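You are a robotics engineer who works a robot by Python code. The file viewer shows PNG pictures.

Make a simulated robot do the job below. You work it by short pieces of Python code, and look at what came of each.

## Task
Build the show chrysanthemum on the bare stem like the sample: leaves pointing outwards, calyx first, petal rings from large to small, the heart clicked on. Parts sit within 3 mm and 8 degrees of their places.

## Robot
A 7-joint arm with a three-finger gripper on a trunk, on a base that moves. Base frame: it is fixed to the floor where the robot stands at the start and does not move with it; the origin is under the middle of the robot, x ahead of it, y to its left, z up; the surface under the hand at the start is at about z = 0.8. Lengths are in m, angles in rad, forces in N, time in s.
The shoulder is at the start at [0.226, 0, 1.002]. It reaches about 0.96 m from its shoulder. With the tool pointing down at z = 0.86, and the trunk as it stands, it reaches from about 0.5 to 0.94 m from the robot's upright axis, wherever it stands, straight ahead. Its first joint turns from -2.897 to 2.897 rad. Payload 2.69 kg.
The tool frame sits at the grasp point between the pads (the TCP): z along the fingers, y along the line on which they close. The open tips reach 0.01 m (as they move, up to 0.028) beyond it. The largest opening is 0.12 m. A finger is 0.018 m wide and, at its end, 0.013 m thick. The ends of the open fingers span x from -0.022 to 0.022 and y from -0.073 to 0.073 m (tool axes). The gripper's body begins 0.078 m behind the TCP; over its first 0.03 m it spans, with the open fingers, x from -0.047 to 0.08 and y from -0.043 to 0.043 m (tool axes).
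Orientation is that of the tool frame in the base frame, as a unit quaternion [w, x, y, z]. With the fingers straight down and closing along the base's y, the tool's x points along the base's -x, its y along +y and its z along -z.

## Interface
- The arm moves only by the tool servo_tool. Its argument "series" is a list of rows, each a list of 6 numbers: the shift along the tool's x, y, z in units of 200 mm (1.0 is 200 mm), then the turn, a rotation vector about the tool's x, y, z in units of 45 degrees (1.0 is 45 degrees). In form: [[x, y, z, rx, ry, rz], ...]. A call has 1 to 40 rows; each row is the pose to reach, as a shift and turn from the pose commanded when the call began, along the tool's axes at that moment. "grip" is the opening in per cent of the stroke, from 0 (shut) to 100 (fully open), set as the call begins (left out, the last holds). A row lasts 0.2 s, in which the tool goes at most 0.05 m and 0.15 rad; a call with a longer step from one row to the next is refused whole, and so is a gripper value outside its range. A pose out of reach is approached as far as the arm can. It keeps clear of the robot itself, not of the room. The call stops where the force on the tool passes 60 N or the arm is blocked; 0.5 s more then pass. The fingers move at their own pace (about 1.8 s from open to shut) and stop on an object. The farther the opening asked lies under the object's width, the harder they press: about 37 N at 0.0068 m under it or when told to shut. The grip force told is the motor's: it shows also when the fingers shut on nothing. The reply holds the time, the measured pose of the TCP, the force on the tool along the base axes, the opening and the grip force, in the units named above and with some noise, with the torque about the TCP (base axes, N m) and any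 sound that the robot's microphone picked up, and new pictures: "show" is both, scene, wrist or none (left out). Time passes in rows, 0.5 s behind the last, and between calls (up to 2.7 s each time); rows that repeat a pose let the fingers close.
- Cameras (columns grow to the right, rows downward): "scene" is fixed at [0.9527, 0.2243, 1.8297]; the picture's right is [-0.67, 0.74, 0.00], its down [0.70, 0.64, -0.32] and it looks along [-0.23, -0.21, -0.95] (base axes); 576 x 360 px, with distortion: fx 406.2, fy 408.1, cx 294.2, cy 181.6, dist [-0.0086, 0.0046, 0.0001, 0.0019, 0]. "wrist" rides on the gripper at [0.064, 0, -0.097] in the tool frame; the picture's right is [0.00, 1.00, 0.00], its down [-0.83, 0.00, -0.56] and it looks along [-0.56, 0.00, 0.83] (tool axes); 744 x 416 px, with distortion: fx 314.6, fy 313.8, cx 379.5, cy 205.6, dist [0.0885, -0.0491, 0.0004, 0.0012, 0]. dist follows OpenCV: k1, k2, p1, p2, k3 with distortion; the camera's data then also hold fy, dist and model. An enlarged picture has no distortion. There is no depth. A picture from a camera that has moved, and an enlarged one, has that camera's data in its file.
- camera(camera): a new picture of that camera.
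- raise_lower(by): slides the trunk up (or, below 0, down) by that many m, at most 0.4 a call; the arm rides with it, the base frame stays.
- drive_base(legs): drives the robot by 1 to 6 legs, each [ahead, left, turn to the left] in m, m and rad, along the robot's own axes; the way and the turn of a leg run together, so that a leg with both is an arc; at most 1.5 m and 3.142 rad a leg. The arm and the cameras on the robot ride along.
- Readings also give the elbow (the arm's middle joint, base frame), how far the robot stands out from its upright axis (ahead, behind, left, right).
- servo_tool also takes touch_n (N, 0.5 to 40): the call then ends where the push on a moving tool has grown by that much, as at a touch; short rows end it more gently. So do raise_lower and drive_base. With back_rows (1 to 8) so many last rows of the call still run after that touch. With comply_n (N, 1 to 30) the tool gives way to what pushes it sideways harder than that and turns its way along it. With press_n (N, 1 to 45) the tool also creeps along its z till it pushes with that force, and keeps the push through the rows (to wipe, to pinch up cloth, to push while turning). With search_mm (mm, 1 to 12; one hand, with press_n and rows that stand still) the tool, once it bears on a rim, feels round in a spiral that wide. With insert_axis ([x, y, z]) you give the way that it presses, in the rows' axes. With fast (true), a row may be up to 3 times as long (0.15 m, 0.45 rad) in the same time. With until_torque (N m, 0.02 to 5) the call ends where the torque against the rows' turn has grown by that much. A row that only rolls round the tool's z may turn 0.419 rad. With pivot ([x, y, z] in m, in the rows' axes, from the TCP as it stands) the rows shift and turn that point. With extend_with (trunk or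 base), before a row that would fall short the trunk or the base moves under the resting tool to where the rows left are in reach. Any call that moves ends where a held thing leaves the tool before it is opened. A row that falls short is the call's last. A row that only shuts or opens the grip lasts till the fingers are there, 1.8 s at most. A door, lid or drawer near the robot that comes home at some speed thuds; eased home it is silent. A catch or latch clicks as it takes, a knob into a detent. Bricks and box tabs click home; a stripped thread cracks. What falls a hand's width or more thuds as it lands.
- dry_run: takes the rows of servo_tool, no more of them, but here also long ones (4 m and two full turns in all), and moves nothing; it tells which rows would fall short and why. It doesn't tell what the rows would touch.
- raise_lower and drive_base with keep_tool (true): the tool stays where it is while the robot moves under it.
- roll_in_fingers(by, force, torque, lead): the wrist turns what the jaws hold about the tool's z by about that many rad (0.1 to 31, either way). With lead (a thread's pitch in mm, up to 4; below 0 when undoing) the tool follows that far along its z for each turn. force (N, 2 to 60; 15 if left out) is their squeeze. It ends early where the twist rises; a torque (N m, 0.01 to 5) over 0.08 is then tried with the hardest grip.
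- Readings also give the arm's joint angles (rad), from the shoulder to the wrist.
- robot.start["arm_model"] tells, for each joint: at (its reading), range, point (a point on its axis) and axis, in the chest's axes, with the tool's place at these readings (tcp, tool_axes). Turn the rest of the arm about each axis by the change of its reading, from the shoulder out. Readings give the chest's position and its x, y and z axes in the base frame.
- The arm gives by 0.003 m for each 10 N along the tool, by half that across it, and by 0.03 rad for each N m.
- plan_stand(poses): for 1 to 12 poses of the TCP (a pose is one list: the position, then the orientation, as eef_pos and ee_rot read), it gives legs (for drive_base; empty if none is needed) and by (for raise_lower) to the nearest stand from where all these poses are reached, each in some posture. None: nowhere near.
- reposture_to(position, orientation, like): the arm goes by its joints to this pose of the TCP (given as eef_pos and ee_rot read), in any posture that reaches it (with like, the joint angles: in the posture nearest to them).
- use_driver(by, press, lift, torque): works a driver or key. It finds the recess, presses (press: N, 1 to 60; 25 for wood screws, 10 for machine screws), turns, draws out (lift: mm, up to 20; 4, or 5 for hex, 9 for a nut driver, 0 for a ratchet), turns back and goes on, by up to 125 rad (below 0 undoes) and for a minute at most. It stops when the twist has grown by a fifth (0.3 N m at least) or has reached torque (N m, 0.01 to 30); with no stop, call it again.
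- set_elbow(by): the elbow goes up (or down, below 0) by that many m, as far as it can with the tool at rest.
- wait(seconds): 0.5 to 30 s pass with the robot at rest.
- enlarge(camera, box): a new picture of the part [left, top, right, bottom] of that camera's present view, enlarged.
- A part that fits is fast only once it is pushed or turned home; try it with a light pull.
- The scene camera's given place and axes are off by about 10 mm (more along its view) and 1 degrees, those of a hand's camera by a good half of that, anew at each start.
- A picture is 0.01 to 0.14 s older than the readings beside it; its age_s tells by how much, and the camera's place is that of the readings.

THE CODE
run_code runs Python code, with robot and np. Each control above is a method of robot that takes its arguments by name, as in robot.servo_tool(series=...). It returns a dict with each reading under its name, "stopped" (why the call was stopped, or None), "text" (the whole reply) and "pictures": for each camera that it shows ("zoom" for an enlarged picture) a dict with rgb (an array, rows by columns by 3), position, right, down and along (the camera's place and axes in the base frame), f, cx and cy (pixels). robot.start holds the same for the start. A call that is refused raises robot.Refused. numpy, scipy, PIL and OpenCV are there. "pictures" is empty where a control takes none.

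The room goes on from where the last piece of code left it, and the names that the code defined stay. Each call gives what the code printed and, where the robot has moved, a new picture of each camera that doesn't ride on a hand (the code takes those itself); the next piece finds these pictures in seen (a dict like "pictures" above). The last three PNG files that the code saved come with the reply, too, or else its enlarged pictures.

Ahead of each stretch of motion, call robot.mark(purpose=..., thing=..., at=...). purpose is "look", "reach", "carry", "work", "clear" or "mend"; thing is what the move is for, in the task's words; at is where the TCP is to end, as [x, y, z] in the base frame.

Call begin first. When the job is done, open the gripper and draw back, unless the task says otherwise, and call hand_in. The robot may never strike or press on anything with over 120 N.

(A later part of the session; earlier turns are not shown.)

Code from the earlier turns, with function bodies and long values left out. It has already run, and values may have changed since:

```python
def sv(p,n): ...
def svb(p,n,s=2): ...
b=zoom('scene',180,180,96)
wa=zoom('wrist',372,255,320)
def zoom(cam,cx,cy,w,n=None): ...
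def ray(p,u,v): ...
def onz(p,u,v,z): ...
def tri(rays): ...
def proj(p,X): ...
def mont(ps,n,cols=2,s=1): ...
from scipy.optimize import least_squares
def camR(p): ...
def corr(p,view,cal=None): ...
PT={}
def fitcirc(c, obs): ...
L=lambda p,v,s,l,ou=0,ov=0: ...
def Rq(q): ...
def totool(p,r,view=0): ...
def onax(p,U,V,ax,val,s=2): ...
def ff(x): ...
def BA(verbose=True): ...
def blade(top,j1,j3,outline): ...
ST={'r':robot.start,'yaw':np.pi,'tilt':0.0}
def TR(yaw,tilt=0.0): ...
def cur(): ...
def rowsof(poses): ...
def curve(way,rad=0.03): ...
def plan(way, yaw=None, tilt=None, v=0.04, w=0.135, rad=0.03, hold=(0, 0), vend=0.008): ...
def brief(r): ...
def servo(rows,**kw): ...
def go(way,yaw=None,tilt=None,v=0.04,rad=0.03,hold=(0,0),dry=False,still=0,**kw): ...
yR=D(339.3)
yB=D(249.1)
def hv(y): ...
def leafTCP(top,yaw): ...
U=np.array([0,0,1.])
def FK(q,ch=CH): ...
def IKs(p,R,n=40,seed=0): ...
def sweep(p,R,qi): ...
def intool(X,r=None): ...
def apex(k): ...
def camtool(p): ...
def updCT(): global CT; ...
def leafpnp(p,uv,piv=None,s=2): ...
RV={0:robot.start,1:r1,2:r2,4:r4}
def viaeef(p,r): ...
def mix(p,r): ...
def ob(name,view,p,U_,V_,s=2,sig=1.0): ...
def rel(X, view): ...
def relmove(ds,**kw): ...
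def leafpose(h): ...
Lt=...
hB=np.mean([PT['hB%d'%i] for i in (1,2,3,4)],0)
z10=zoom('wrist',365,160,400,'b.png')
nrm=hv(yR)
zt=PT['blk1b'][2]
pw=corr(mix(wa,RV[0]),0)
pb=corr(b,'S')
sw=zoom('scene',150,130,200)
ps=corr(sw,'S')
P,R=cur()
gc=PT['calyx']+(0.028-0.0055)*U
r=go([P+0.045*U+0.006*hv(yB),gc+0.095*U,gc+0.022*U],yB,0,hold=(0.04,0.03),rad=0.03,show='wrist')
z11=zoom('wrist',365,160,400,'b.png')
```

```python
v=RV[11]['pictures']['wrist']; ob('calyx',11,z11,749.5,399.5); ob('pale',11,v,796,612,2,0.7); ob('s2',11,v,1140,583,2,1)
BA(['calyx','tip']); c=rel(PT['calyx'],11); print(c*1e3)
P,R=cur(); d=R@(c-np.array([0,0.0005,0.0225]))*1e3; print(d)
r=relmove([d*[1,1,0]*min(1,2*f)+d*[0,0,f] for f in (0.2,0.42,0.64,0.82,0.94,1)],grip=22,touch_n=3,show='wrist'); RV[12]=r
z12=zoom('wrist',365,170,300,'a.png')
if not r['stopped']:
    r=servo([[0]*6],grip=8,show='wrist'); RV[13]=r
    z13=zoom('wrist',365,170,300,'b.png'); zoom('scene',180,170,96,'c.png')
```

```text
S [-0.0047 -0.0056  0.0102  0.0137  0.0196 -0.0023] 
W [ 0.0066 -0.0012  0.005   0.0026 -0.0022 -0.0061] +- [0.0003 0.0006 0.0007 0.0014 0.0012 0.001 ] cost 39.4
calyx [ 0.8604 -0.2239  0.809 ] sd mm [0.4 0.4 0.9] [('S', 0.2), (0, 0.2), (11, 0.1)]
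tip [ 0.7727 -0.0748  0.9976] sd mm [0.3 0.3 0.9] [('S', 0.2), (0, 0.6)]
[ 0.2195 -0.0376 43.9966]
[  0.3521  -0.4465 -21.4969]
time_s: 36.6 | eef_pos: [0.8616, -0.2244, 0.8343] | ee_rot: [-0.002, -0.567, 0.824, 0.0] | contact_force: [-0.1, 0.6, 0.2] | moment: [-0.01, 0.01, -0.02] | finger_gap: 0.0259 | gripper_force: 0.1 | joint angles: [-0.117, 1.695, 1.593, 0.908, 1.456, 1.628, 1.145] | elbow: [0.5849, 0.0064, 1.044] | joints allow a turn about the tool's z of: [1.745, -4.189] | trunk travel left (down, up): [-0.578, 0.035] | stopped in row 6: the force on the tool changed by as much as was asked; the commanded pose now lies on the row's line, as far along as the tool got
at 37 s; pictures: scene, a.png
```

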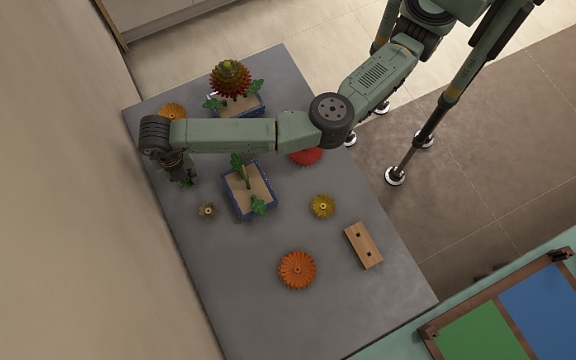

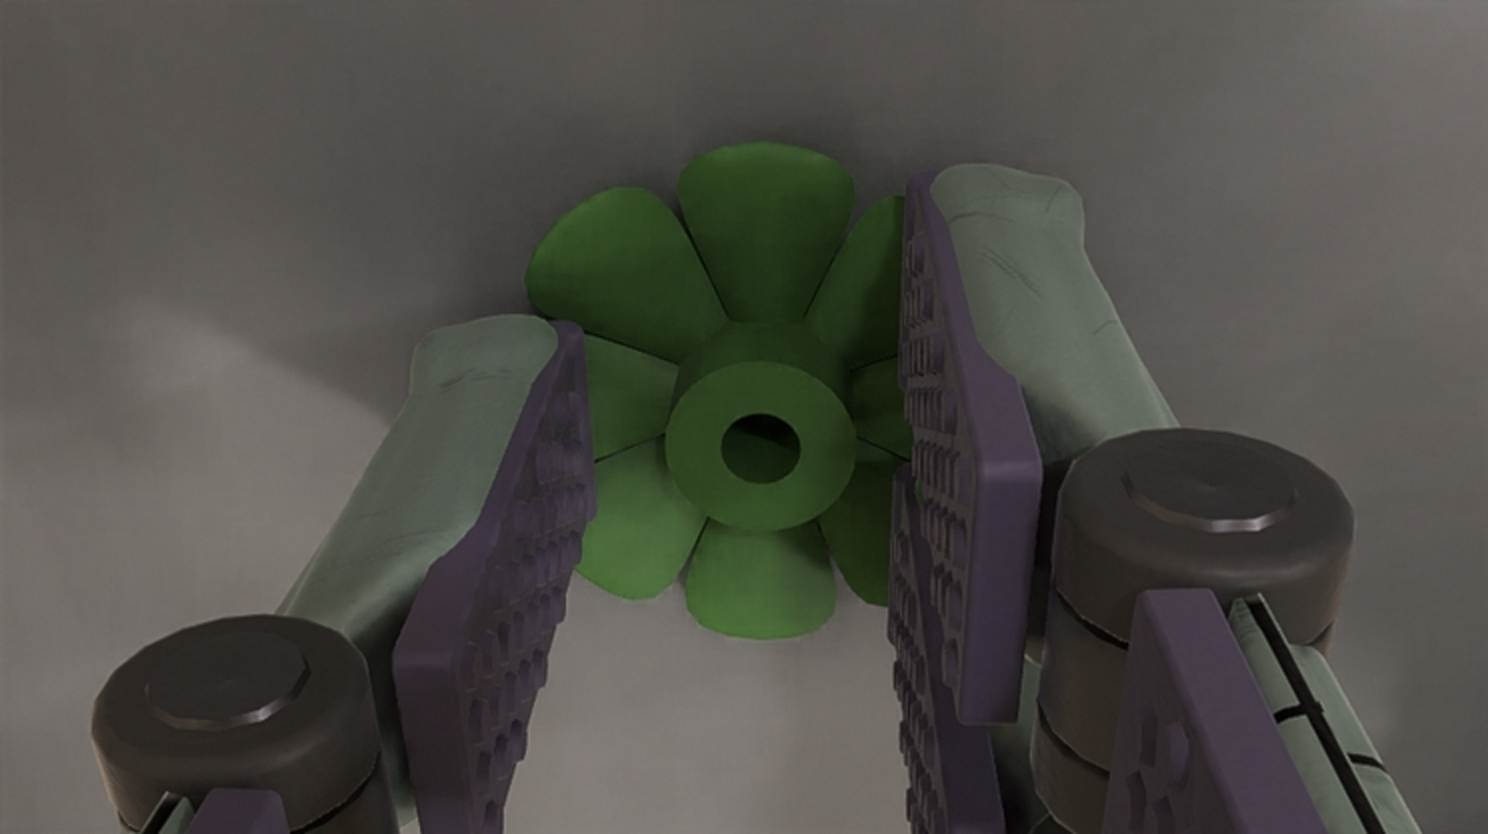

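```python
def circ3(p,pts,rad=None,z=None,s=2):
    # circle square to the tool's z, in the tool frame
    pc=camtool(p); rs=[ray(pc,(u+.5)/s-.5,(v+.5)/s-.5) for u,v in pts]
    def f(x):
        zz=x[2] if z is None else z; rr=rad if z is None else x[2]
        return [np.linalg.norm((o+d*(zz-o[2])/d[2])[:2]-x[:2])-rr for o,d in rs]
    so=least_squares(f,[0,0,0.02],x_scale=1e-3); return so.x*1e3,np.abs(so.fun).max()*1e3
print(circ3(z11,[(686,398),(814,399),(750,339),(750,459)],z=c[2]))
print(circ3(z12,[(666,445),(856,447),(761,361),(761,531)],rad=0.008))
print(circ3(z11,[(566,372),(937,378),(752,191),(752,538),(617,243),(890,250),(625,490),(877,495)],z=c[2]+0.006))
print(circ3(z12,[(765,142),(762,638),(563,216)],rad=0.0238))
tz=camtool(z12)
for uv,x in [((580,328),.0085),((596,512),-.0085),((907,182),.0215),((899,378),.0045),((895,475),-.0045),((888,635),-.0215),((565,321),.0085),((920,171),.0215)]:
    print(uv,onax(tz,*uv,0,x)*1e3)
svb(zoom('scene',180,170,96),'c.png',3)
```

```text
(array([0.0527, 0.009 , 8.0666]), np.float64(0.08652349110176497))
(array([ 0.0531,  1.4975, 24.3246]), np.float64(0.054084352210357484))
(array([ 0.2503,  0.0014, 23.9128]), np.float64(0.13615458576661174))
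(array([ 0.3263,  1.5512, 30.1354]), np.float64(1.1057129621627748e-06))
(580, 328) [  8.5    -13.7002  29.506 ]
(596, 512) [ -8.5    -13.3644  28.0869]
(907, 182) [21.5    13.0318 28.7875]
(899, 378) [ 4.5    13.0522 28.8919]
(895, 475) [-4.5    13.0173 28.2017]
(888, 635) [-21.5     12.9793  28.0501]
(565, 321) [  8.5    -15.1436  30.8914]
(920, 171) [21.5    14.1829 31.4246]
at 37 s; pictures: c.png
```

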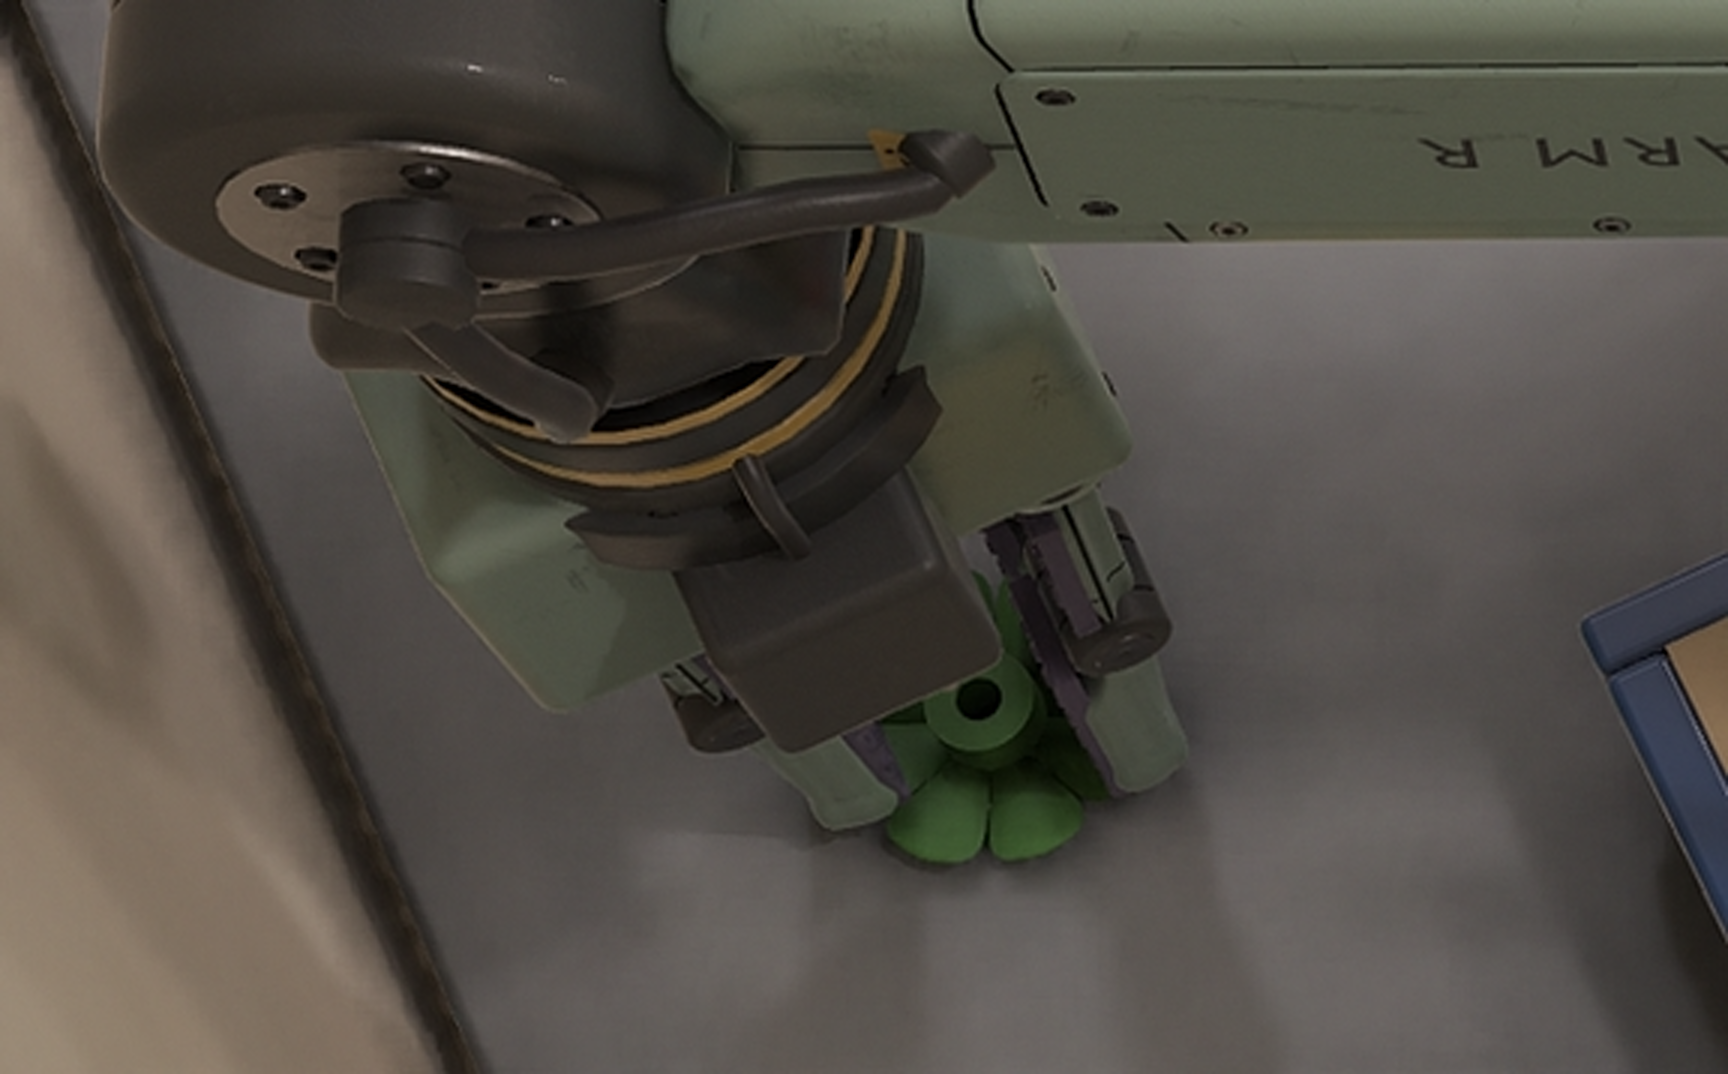

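```python
r=servo([[0]*6],grip=7,show='wrist'); RV[13]=r
z13=zoom('wrist',365,170,300,'b.png')
```

```text
time_s: 38.0 | eef_pos: [0.8616, -0.2245, 0.8342] | ee_rot: [-0.002, -0.567, 0.824, 0.0] | contact_force: [0.1, -0.1, 0.1] | mean force: [-0.12, 0.14, -0.07] | moment: [0.0, 0.01, 0.03] | finger_gap: 0.0143 | gripper_force: 28.3 | joint angles: [-0.117, 1.695, 1.593, 0.908, 1.456, 1.628, 1.145] | elbow: [0.5849, 0.0064, 1.044] | joints allow a turn about the tool's z of: [1.745, -4.189] | trunk travel left (down, up): [-0.578, 0.035]
at 38 s; pictures: scene, b.png
```

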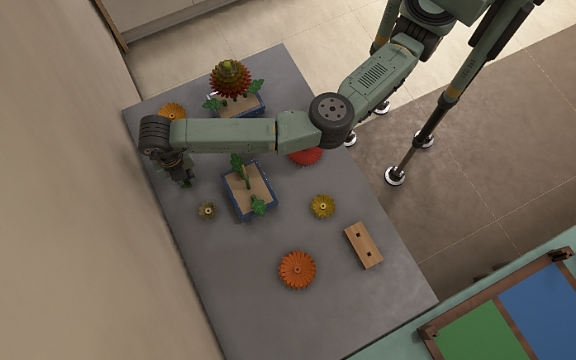

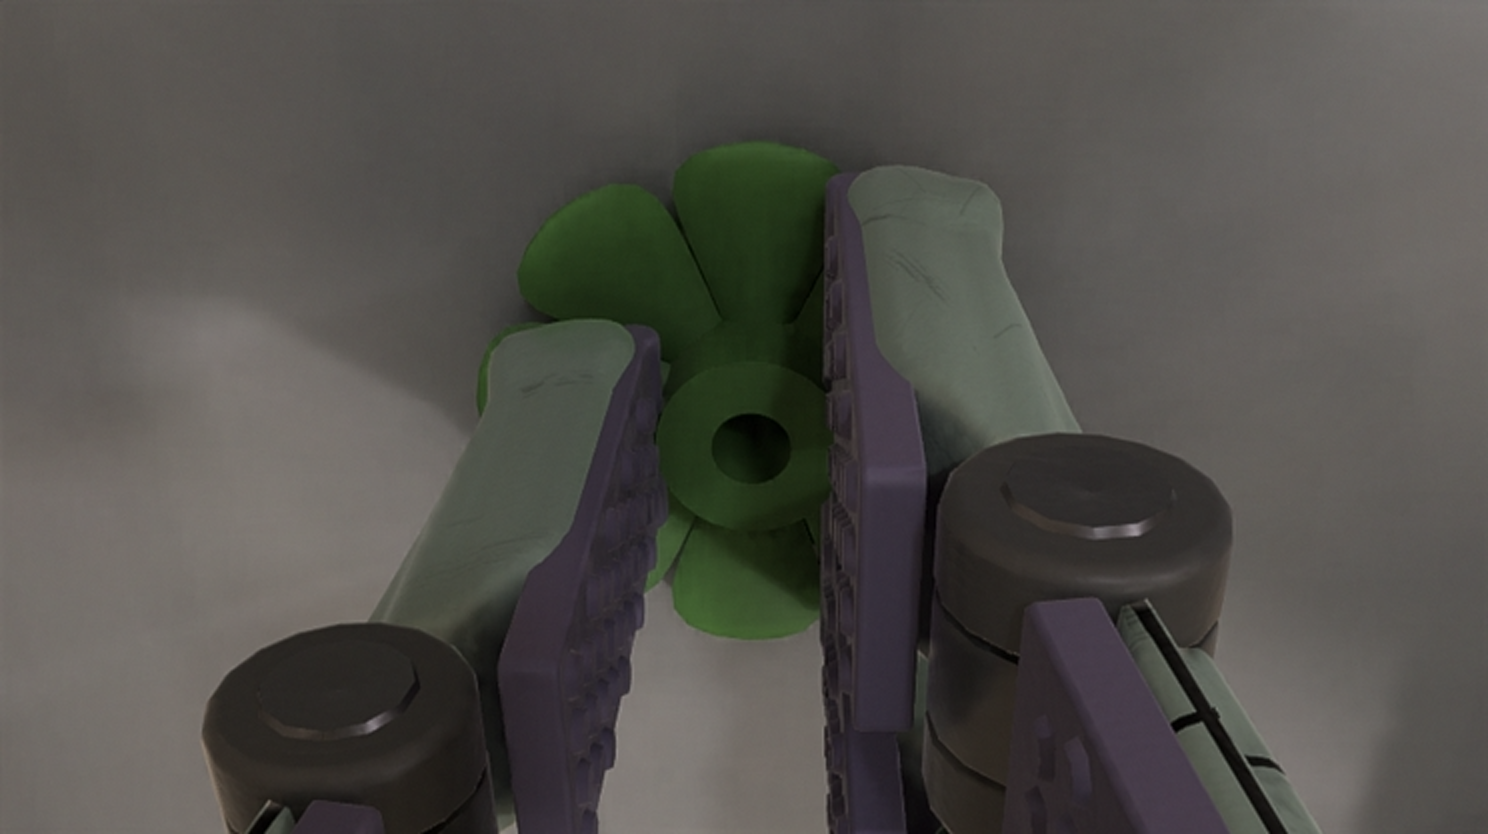

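```python
P,R=cur(); T=PT['tip'].copy(); HH=0.0105
hub=np.array([0,0.0006,0.0247])
hov=T+(0.008+HH)*U-TR(yB)@hub
robot.mark(purpose='carry',thing='calyx',at=(PT['collar']+HH*U-TR(yB)@hub).tolist())
r=go([P+0.06*U,np.r_[0.55*P[:2]+0.45*T[:2],1.062],np.r_[hov[:2],1.062],hov],yB,0,rad=0.05,show='wrist'); RV[14]=r
svb(r['pictures']['wrist'],'a.png'); z14=zoom('wrist',365,120,400,'b.png'); zoom('scene',240,165,96,'c.png');
```

```text
time_s: 40.8 | eef_pos: [0.7725, -0.0751, 1.041] | ee_rot: [0.002, -0.566, 0.824, 0.002] | contact_force: [-0.3, 1.1, -0.3] | moment: [-0.01, 0.02, 0.03] | finger_gap: 0.0143 | gripper_force: 22.2 | joint angles: [-0.576, 1.974, 1.33, 1.299, 1.23, 1.899, 1.11] | elbow: [0.5198, 0.1494, 1.1526] | joints allow a turn about the tool's z of: [1.92, -4.189] | trunk travel left (down, up): [-0.578, 0.035]
at 41 s; pictures: scene, a.png, b.png, c.png
```

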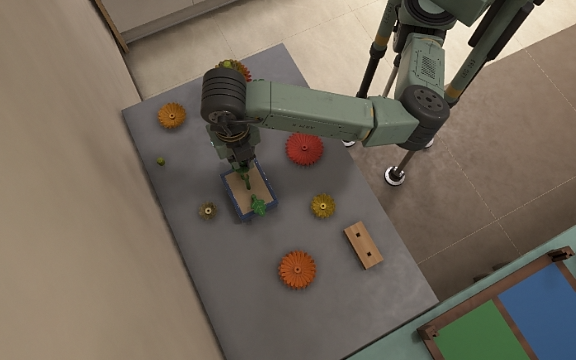

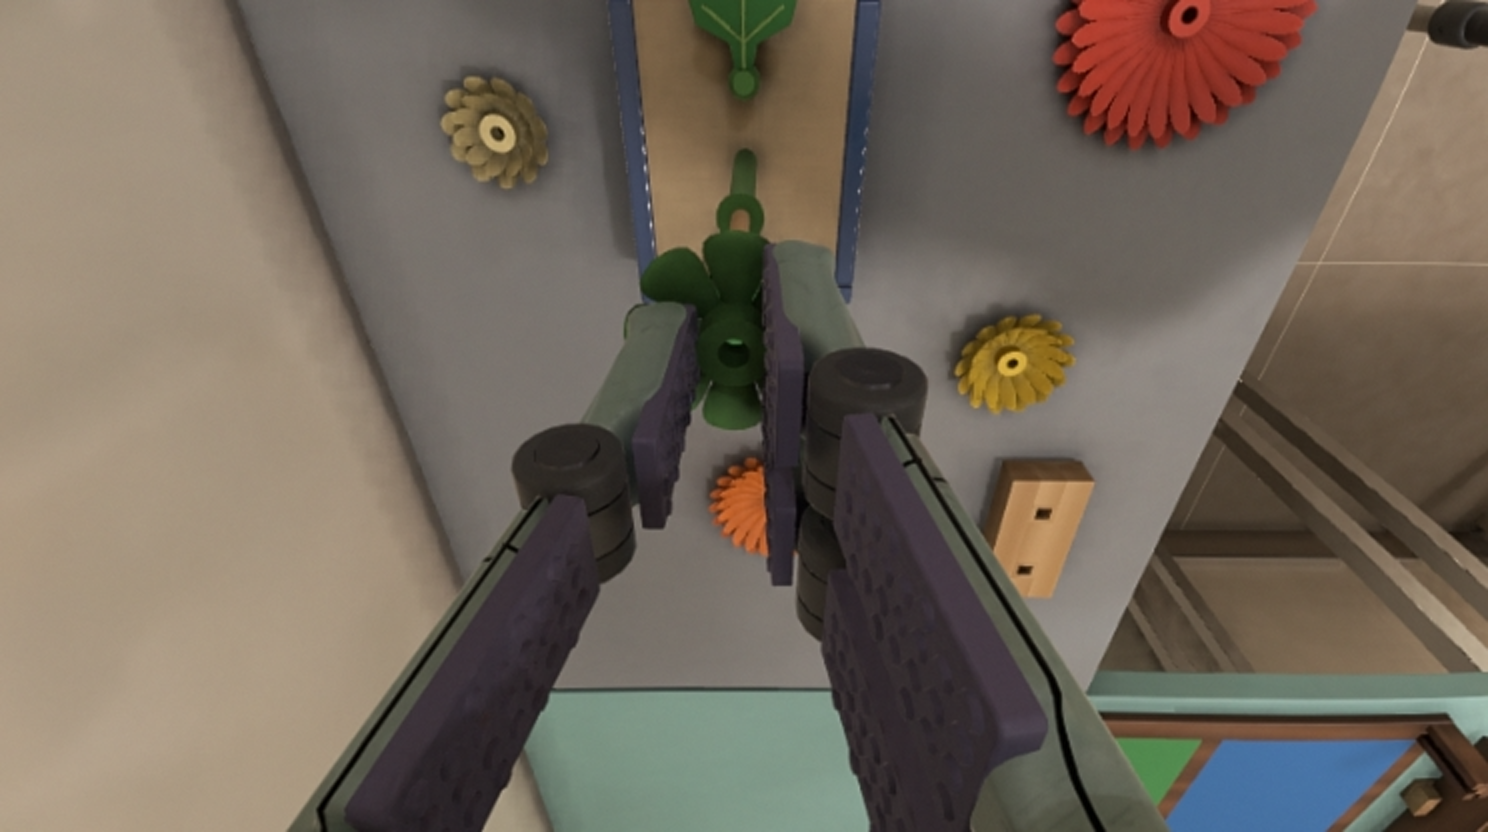

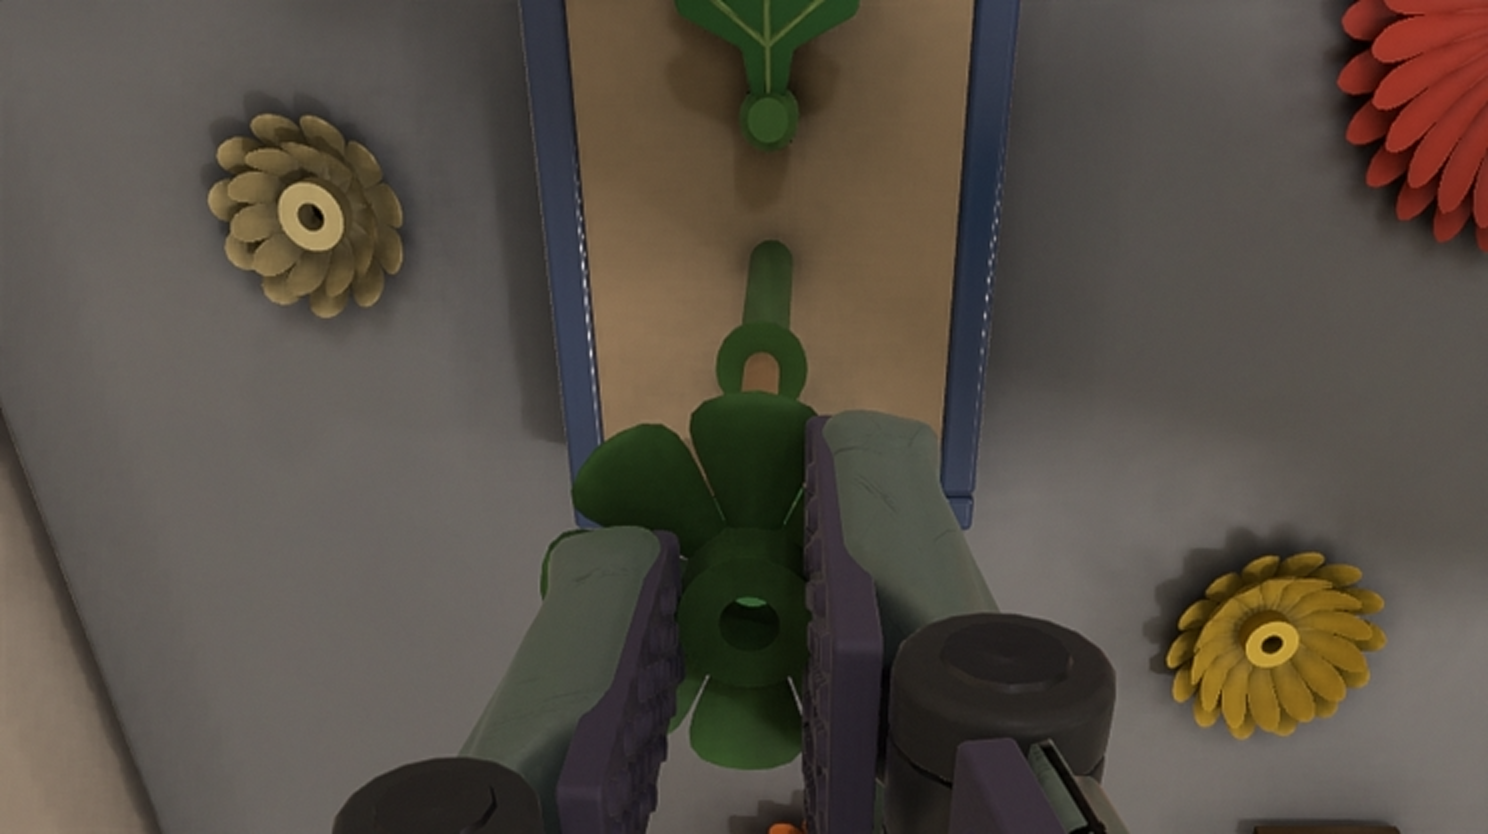

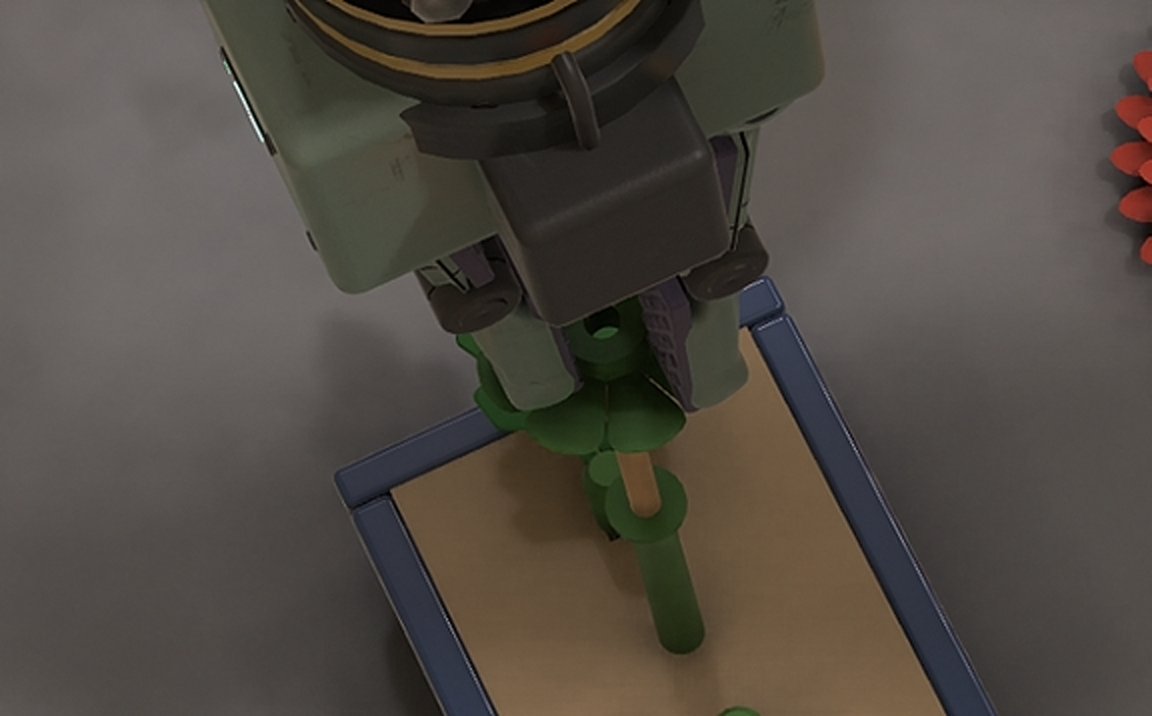

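```python
v=RV[14]['pictures']['wrist']
for n,uv in {'pale':(311,216),'yellow':(1272,644),'collar':(761.5,368)}.items(): ob(n,14,z14,*uv,sig=1.2)
for n,uv in {'red':(1189.5,14),'blk1':(1094,481),'blk2':(1050,597),'blk3':(1013,479)}.items(): ob(n,14,v,*uv,2,0.8)
BA(['tip','collar'])
hc=circ3(z14,[(719,622),(780,623),(749.5,596),(749.5,650)],z=0.0247); print(hc)
hub=np.r_[hc[0][:2]*1e-3,0.0247]
P,R=cur(); print(rel(PT['tip'],14)*1e3, R@(rel(PT['tip'],14)-hub)*1e3, (PT['tip']-P-R@hub)*1e3)
ss=zoom('scene',240,165,96); X=onax(corr(ss,'S'),602,322,2,(P+R@hub)[2]); print('scene',(PT['tip']-X)*1e3)
```

```text
S [-0.0047 -0.0053  0.0102  0.014   0.0196 -0.0023] 
W [ 0.0066 -0.0013  0.0049  0.0016 -0.0019 -0.0061] +- [0.0003 0.0006 0.0007 0.0012 0.0011 0.001 ] cost 42.4
collar [ 0.7728 -0.0746  0.9229] sd mm [0.2 0.3 0.9] [('S', 0.2), (0, 0.6), (5, 0.6), (9, 0.6), (14, 0.4)]
tip [ 0.7727 -0.0748  0.9976] sd mm [0.3 0.3 0.9] [('S', 0.2), (0, 0.7)]
(array([0.0451, 0.7374, 3.3713]), np.float64(0.004654173067775592))
[ 0.2143 -0.5985 42.8692] [  1.205   -0.5363 -18.1712] [  0.8779  -0.0823 -18.6939]
scene [  0.7505  -0.3899 -18.6939]
at 41 s; pictures: 108_zoom.png
```

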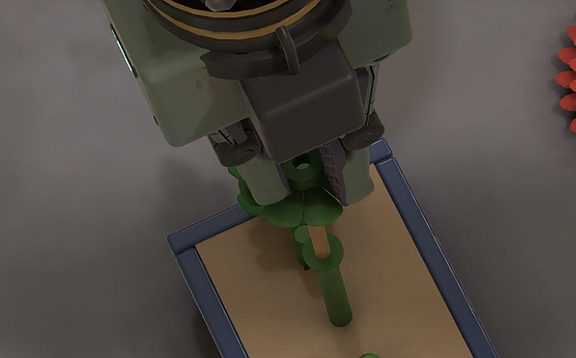

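```python
r=relmove([(0.6,-0.25,-2),(0.9,-0.35,-5),(0.9,-0.35,-8),(0.9,-0.35,-11),(0.9,-0.35,-15)]+[(0.9,-0.35,-z) for z in (20,30,40,50,60,70,75,79,81,82.3)],touch_n=3.5,show='wrist'); RV[15]=r
P,R=cur(); print((P+R@hub-PT['collar'])*1e3)
svb(r['pictures']['wrist'],'a.png'); z15=zoom('wrist',365,170,400,'b.png')
```

```text
time_s: 45.0 | eef_pos: [0.7729, -0.0757, 0.9596] | ee_rot: [0.002, -0.567, 0.824, 0.002] | contact_force: [-0.6, 0.9, 0.9] | moment: [0.0, 0.0, 0.0] | finger_gap: 0.0143 | gripper_force: 23.0 | joint angles: [-0.623, 1.866, 1.395, 1.45, 1.297, 1.778, 1.058] | elbow: [0.5254, 0.1726, 1.1114] | joints allow a turn about the tool's z of: [1.92, -4.189] | trunk travel left (down, up): [-0.578, 0.035]
[-0.5392 -0.7099 12.0315]
at 45 s; pictures: scene, a.png, b.png
```

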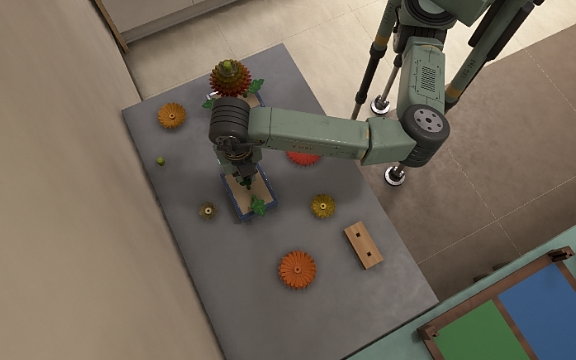

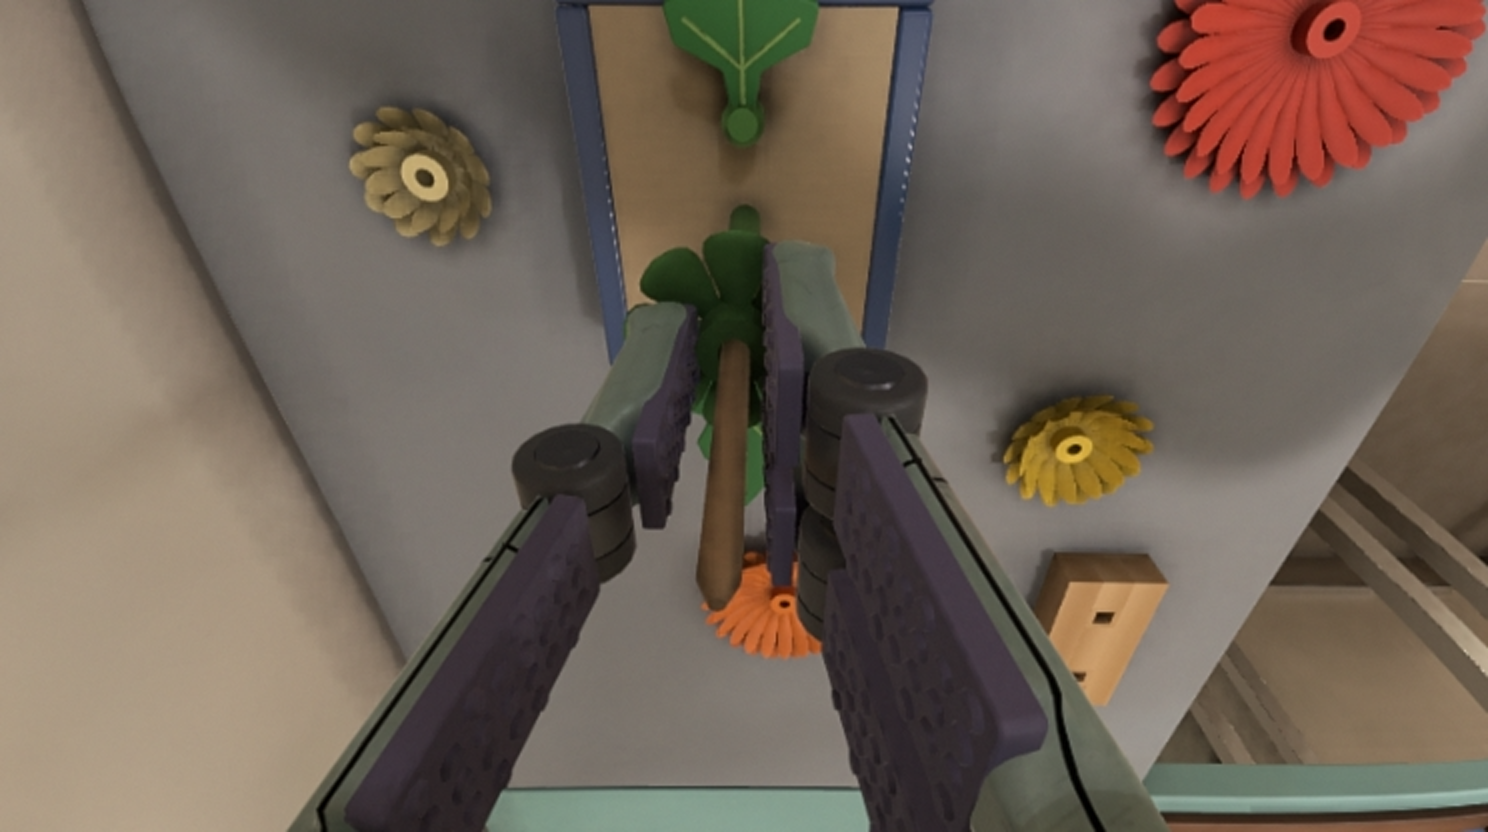

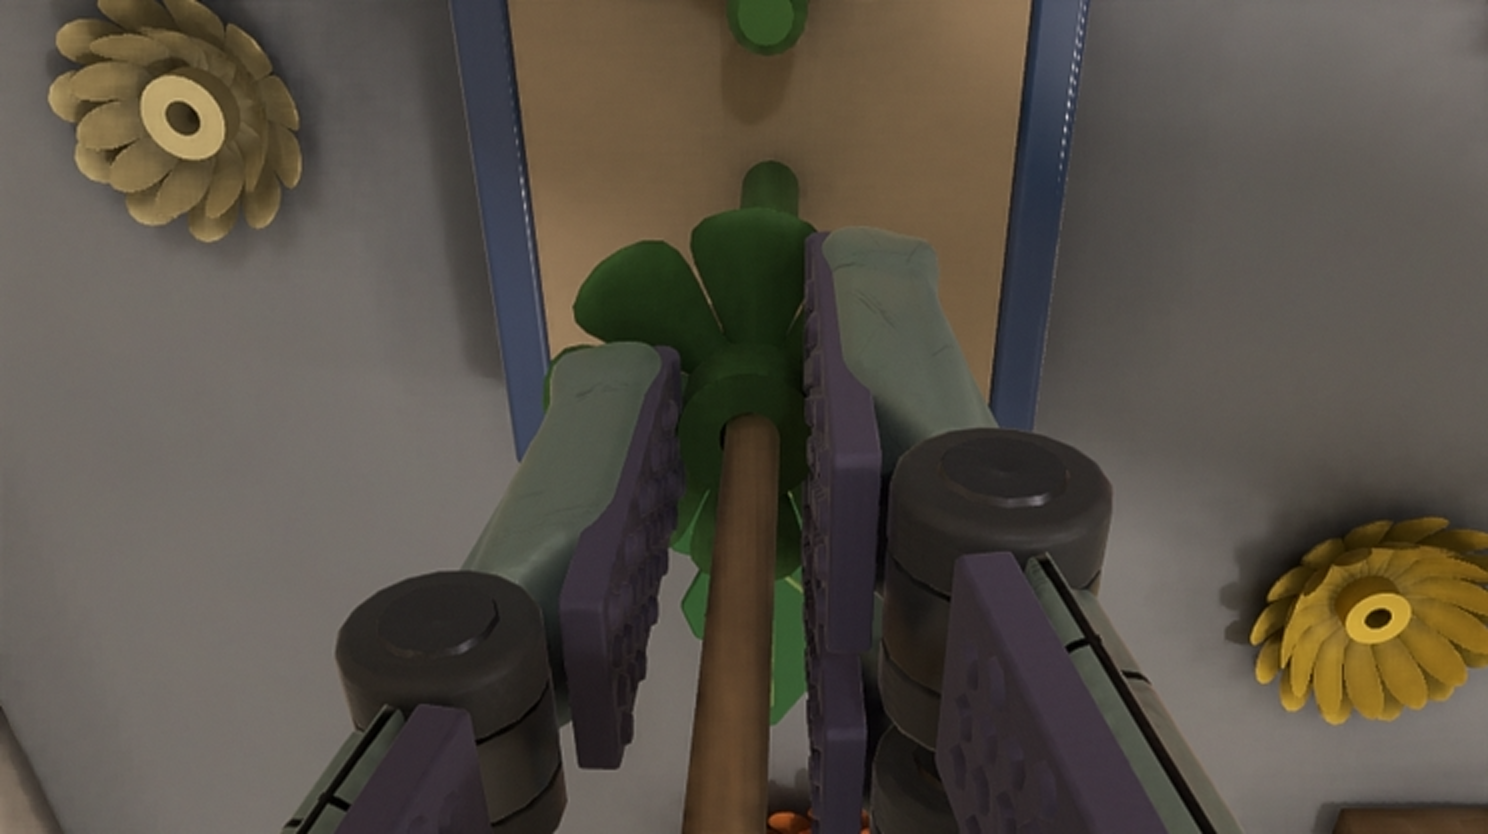

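```python
v=RV[15]['pictures']['wrist']
for n,uv in {'pale':(182,117.5),'yellow':(1378,617.5)}.items(): ob(n,15,z15,*uv,sig=1.2)
for n,uv in {'red':(1334,29),'blk1':(1168,584),'blk2':(1103,704),'blk3':(1069,582),'orange':(784,604),'tip':(717,607),'s2':(589,6),'s1':(897,7)}.items(): ob(n,15,v,*uv,2,0.8)
BA(['tip','collar','red','blk1b','calyx'])
def ext(g): return 0.0287-(0.0678-np.sqrt(0.0678**2-(g/2-0.014)**2))
ZT=PT['blk1b'][2]
def leave(way,yaw,tilt,grip,hold=(0,0),rad=0.04,**kw):
    poses,yaw,tilt=plan(way,yaw,tilt,hold=hold,rad=rad)
    r=servo(rowsof(poses),grip=grip,**kw); ST['yaw']=yaw; ST['tilt']=tilt; return r
P,R=cur(); g=np.r_[PT['red'][:2],ZT+ext(0.107)+0.0025]; print(g)
robot.mark(purpose='clear',thing='calyx',at=P.tolist())
servo([[0]*6],grip=22)
robot.mark(purpose='reach',thing='red petal ring (largest)',at=g.tolist())
r=leave([np.r_[P[:2],1.065],np.r_[g[:2]+[0.04,0],1.02],np.r_[g[:2],0.91],g],yB,0,100,rad=0.035,show='wrist'); RV[16]=r
svb(r['pictures']['wrist'],'a.png'); z16=zoom('wrist',365,170,440,'b.png'); zoom('scene',275,165,150,'c.png'); print(intool(PT['red'])*1e3)
```

```text
S [-0.0038 -0.0057  0.0101  0.0137  0.0188 -0.0021] 
W [ 0.0066 -0.0015  0.0049  0.0004 -0.0018 -0.0061] +- [0.0002 0.0006 0.0007 0.0011 0.0011 0.001 ] cost 52.1
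blk1b [0.639  0.1887 0.7988] sd mm [0.3 0.4 1. ] [(0, 0.2)]
calyx [ 0.8605 -0.2239  0.8094] sd mm [0.4 0.4 0.9] [('S', 0.2), (0, 0.4), (11, 0.3)]
collar [ 0.7727 -0.0745  0.9229] sd mm [0.2 0.3 0.9] [('S', 0.1), (0, 0.5), (5, 0.6), (9, 0.5), (14, 0.2)]
red [ 0.581  -0.0546  0.8093] sd mm [0.3 0.3 0.9] [('S', 0.4), (0, 0.4), (5, 0.8), (9, 0.6), (14, 0.5), (15, 0.9)]
tip [ 0.7725 -0.0745  0.9985] sd mm [0.3 0.3 0.9] [('S', 0.2), (0, 2.4), (15, 0.9)]
[ 0.581  -0.0546  0.8173]
time_s: 45.8 | eef_pos: [0.7728, -0.0757, 0.9596] | ee_rot: [0.002, -0.567, 0.824, 0.002] | contact_force: [-0.4, 0.5, 2.2] | mean force: [0.1, -0.11, 1.72] | moment: [-0.02, -0.01, 0.01] | finger_gap: 0.0264 | gripper_force: 0.0 | joint angles: [-0.623, 1.866, 1.393, 1.45, 1.297, 1.778, 1.056] | elbow: [0.526, 0.1725, 1.1106] | joints allow a turn about the tool's z of: [1.92, -4.189] | trunk travel left (down, up): [-0.578, 0.035]
time_s: 49.2 | eef_pos: [0.5811, -0.0562, 0.8147] | ee_rot: [-0.001, -0.566, 0.824, -0.001] | contact_force: [0.3, -0.2, -1.3] | moment: [0.0, -0.02, 0.01] | finger_gap: 0.1202 | gripper_force: 0.0 | joint angles: [-1.004, 1.703, 1.48, 2.288, 1.41, 1.55, 0.649] | elbow: [0.4481, 0.2801, 1.0575] | joints allow a turn about the tool's z of: [2.269, -3.665] | trunk travel left (down, up): [-0.578, 0.035]
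[-1.4319  0.7014  5.3832]
at 49 s; pictures: scene, a.png, b.png, c.png
```

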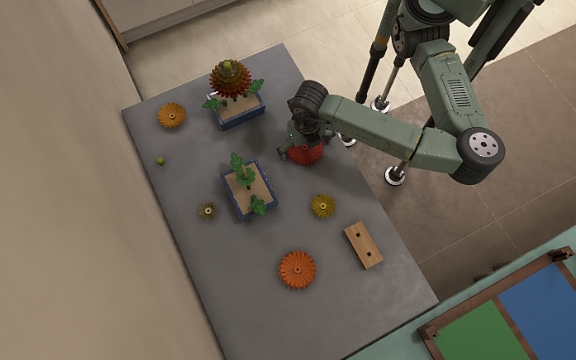

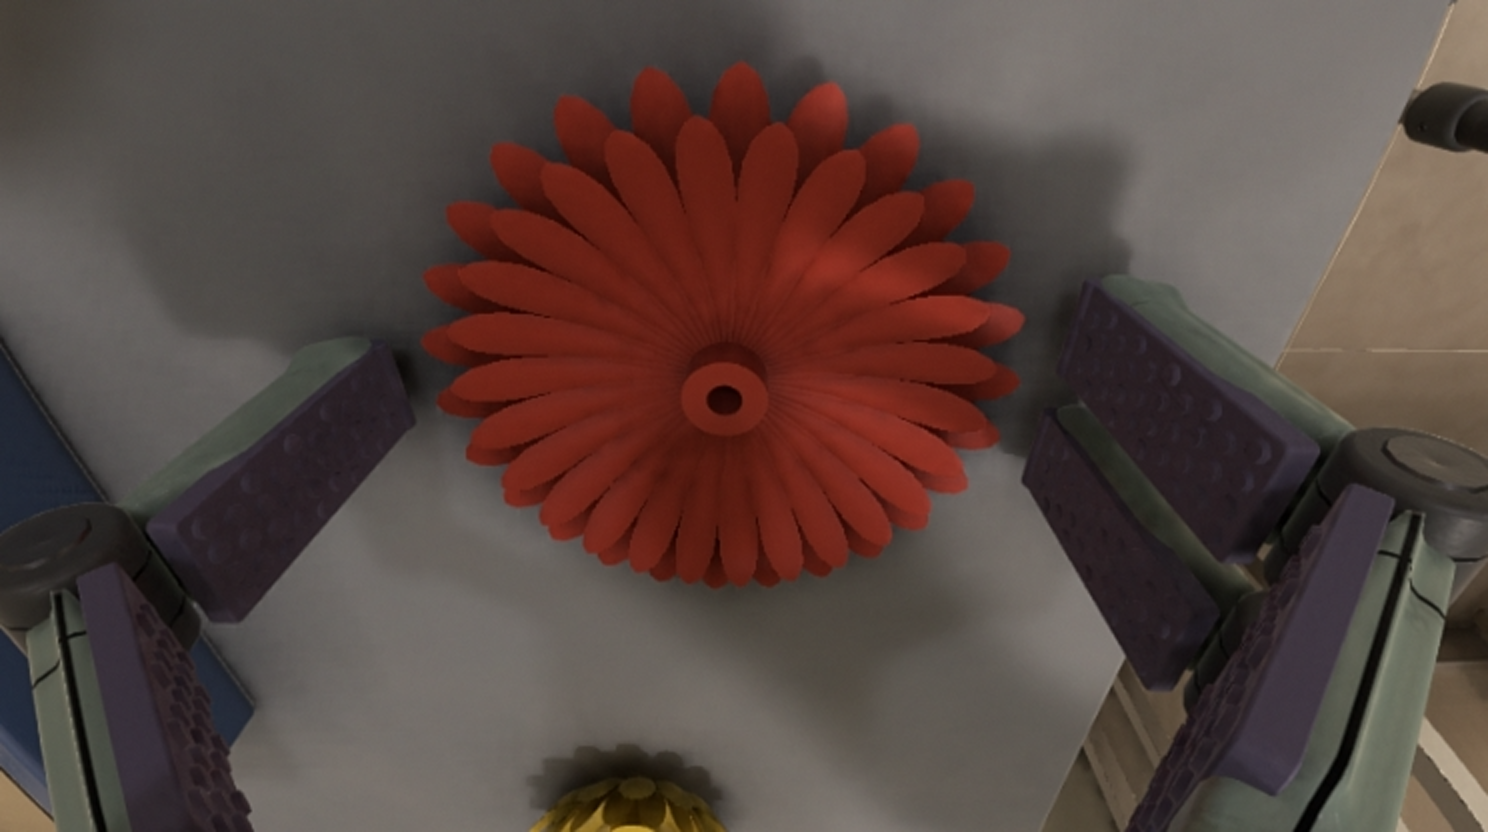

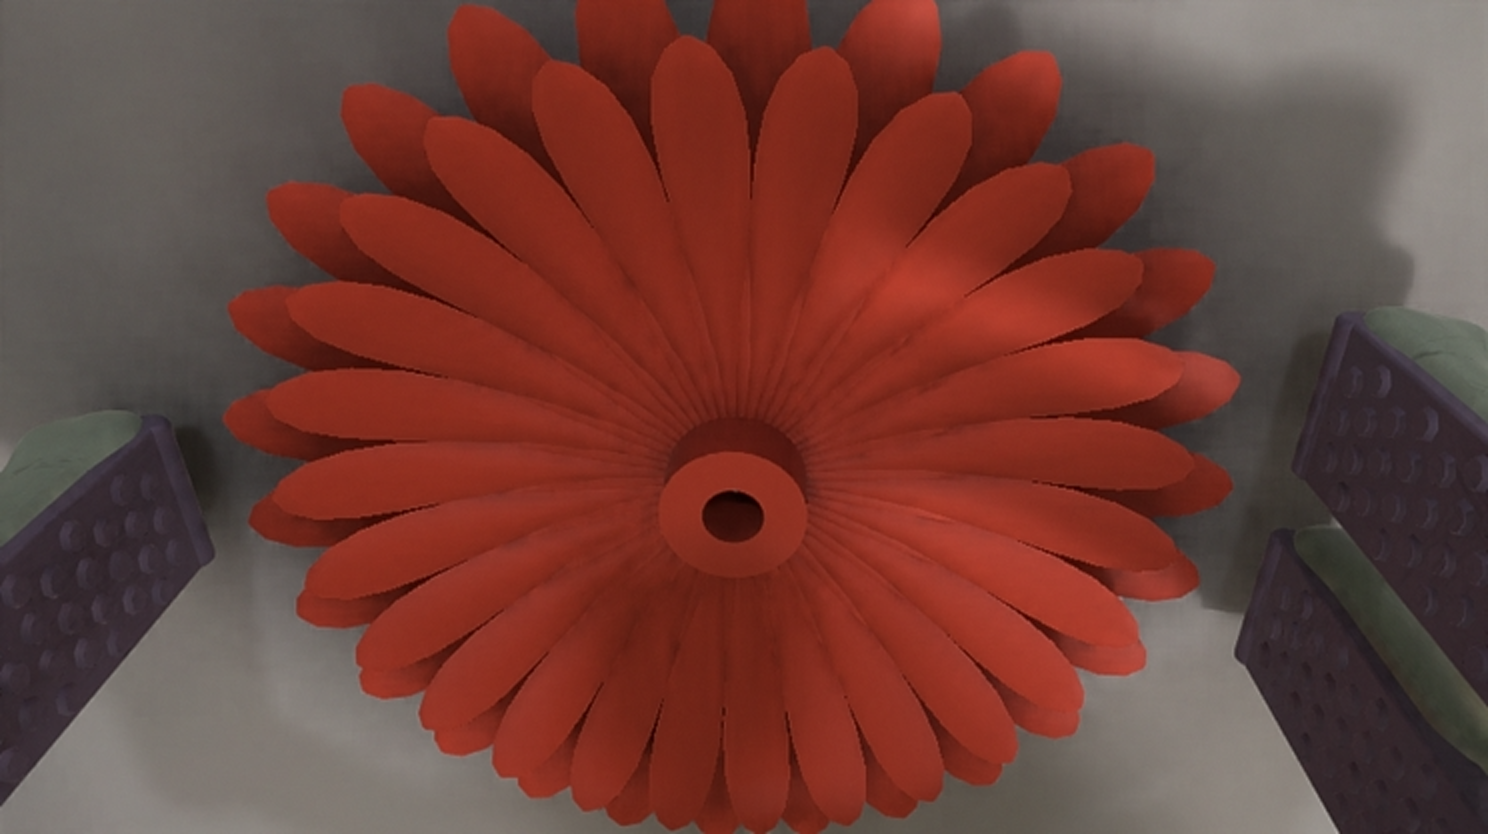

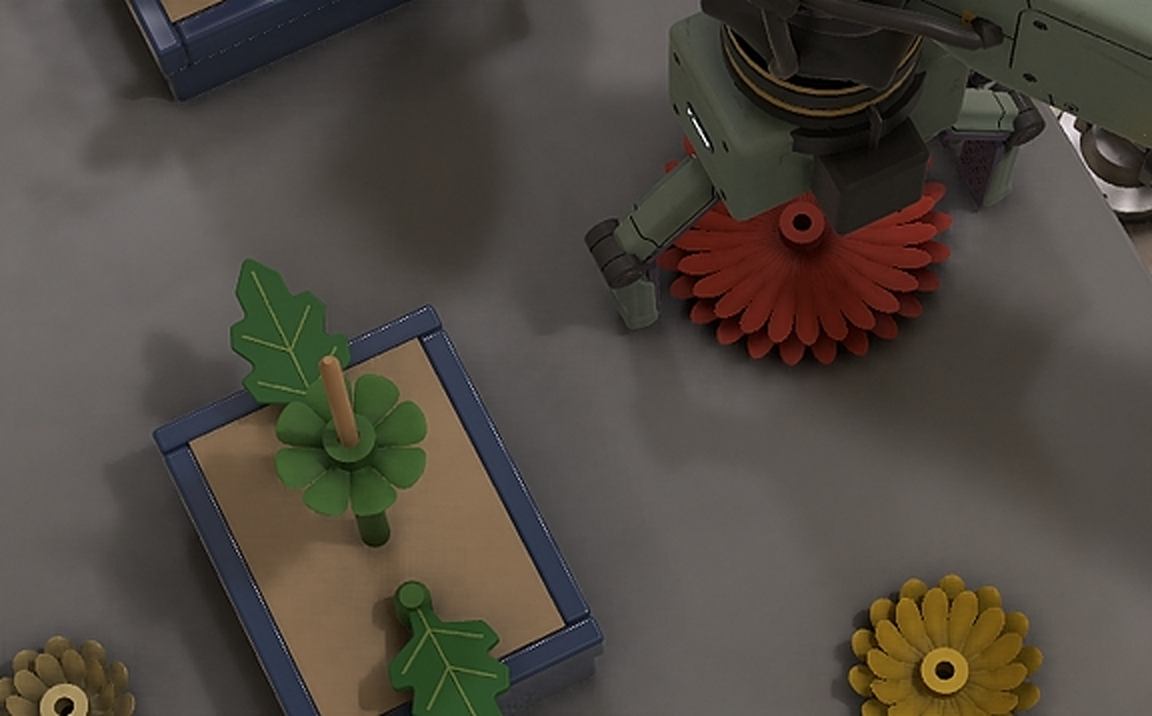

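```python
ob('red',16,z16,733,516.5)
BA(['red']); c=rel(PT['red'],16); print(c*1e3)
print(circ3(z16,[(659,514),(807,516),(733,451),(733,577)],rad=0.00805))
v=RV[16]['pictures']['wrist']
print(circ3(v,[(741,61),(648,67),(835,83),(914,126),(972,183),(1009,250),(1024,319),(1019,382),(998,440),(421,341),(423,273),(447,207),(493,146),(561,97),(437,403),(467,458)],z=c[2]+0.0023))
print(circ3(v,[(741,61),(648,67),(835,83),(914,126),(972,183),(1009,250),(1024,319),(1019,382),(998,440),(421,341),(423,273),(447,207),(493,146),(561,97),(437,403),(467,458)],rad=0.054))
tz=camtool(z16)
for uv,x in [((165,422),.0085),((214,555),-.0085),((1336,320),.0215),((1292,465),.0045),((1274,537),-.0045),((1235,655),-.0215)]:
    print(uv,onax(tz,*uv,0,x)*1e3)
```

```text
S [-0.0037 -0.0056  0.01    0.0138  0.0187 -0.0023] 
W [ 0.0065 -0.0014  0.0049  0.0005 -0.0016 -0.0063] +- [0.0002 0.0006 0.0007 0.0011 0.001  0.0009] cost 52.4
red [ 0.581  -0.0547  0.8093] sd mm [0.2 0.2 0.9] [('S', 0.4), (0, 0.5), (5, 0.8), (9, 0.6), (14, 0.5), (15, 0.8), (16, 0.2)]
[ 0.3669 -0.2631  5.8259]
(array([ 0.1079, -0.2999,  6.2902]), np.float64(0.050267217919510235))
(array([ 0.5573, -0.3429, 53.8442]), np.float64(0.09894153358747104))
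(array([ 0.3755, -0.3615,  8.4148]), np.float64(0.09925052284144587))
(165, 422) [  8.5    -61.3103  10.8096]
(214, 555) [ -8.5    -60.7283  10.2608]
(1336, 320) [21.5    60.5913 10.7314]
(1292, 465) [ 4.5    60.8158 11.0504]
(1274, 537) [-4.5    60.8823 10.2974]
(1235, 655) [-21.5     60.3023   9.7704]
at 49 s; pictures: none, as the robot has not moved
```

```python
r=relmove([(0,0,1.5)]*3,grip=85,show='wrist'); RV[17]=r
svb(r['pictures']['wrist'],'a.png')
```

```text
time_s: 50.1 | eef_pos: [0.5811, -0.0558, 0.8171] | ee_rot: [-0.001, -0.567, 0.824, -0.001] | contact_force: [-0.4, 0.1, 0.5] | mean force: [-0.77, 0.12, 1.63] | moment: [0.0, -0.01, -0.02] | finger_gap: 0.104 | gripper_force: 5.6 | joint angles: [-1.0, 1.707, 1.477, 2.285, 1.405, 1.552, 0.649] | elbow: [0.4476, 0.2817, 1.054] | joints allow a turn about the tool's z of: [2.269, -3.665] | trunk travel left (down, up): [-0.578, 0.035]
at 50 s; pictures: scene, a.png
```

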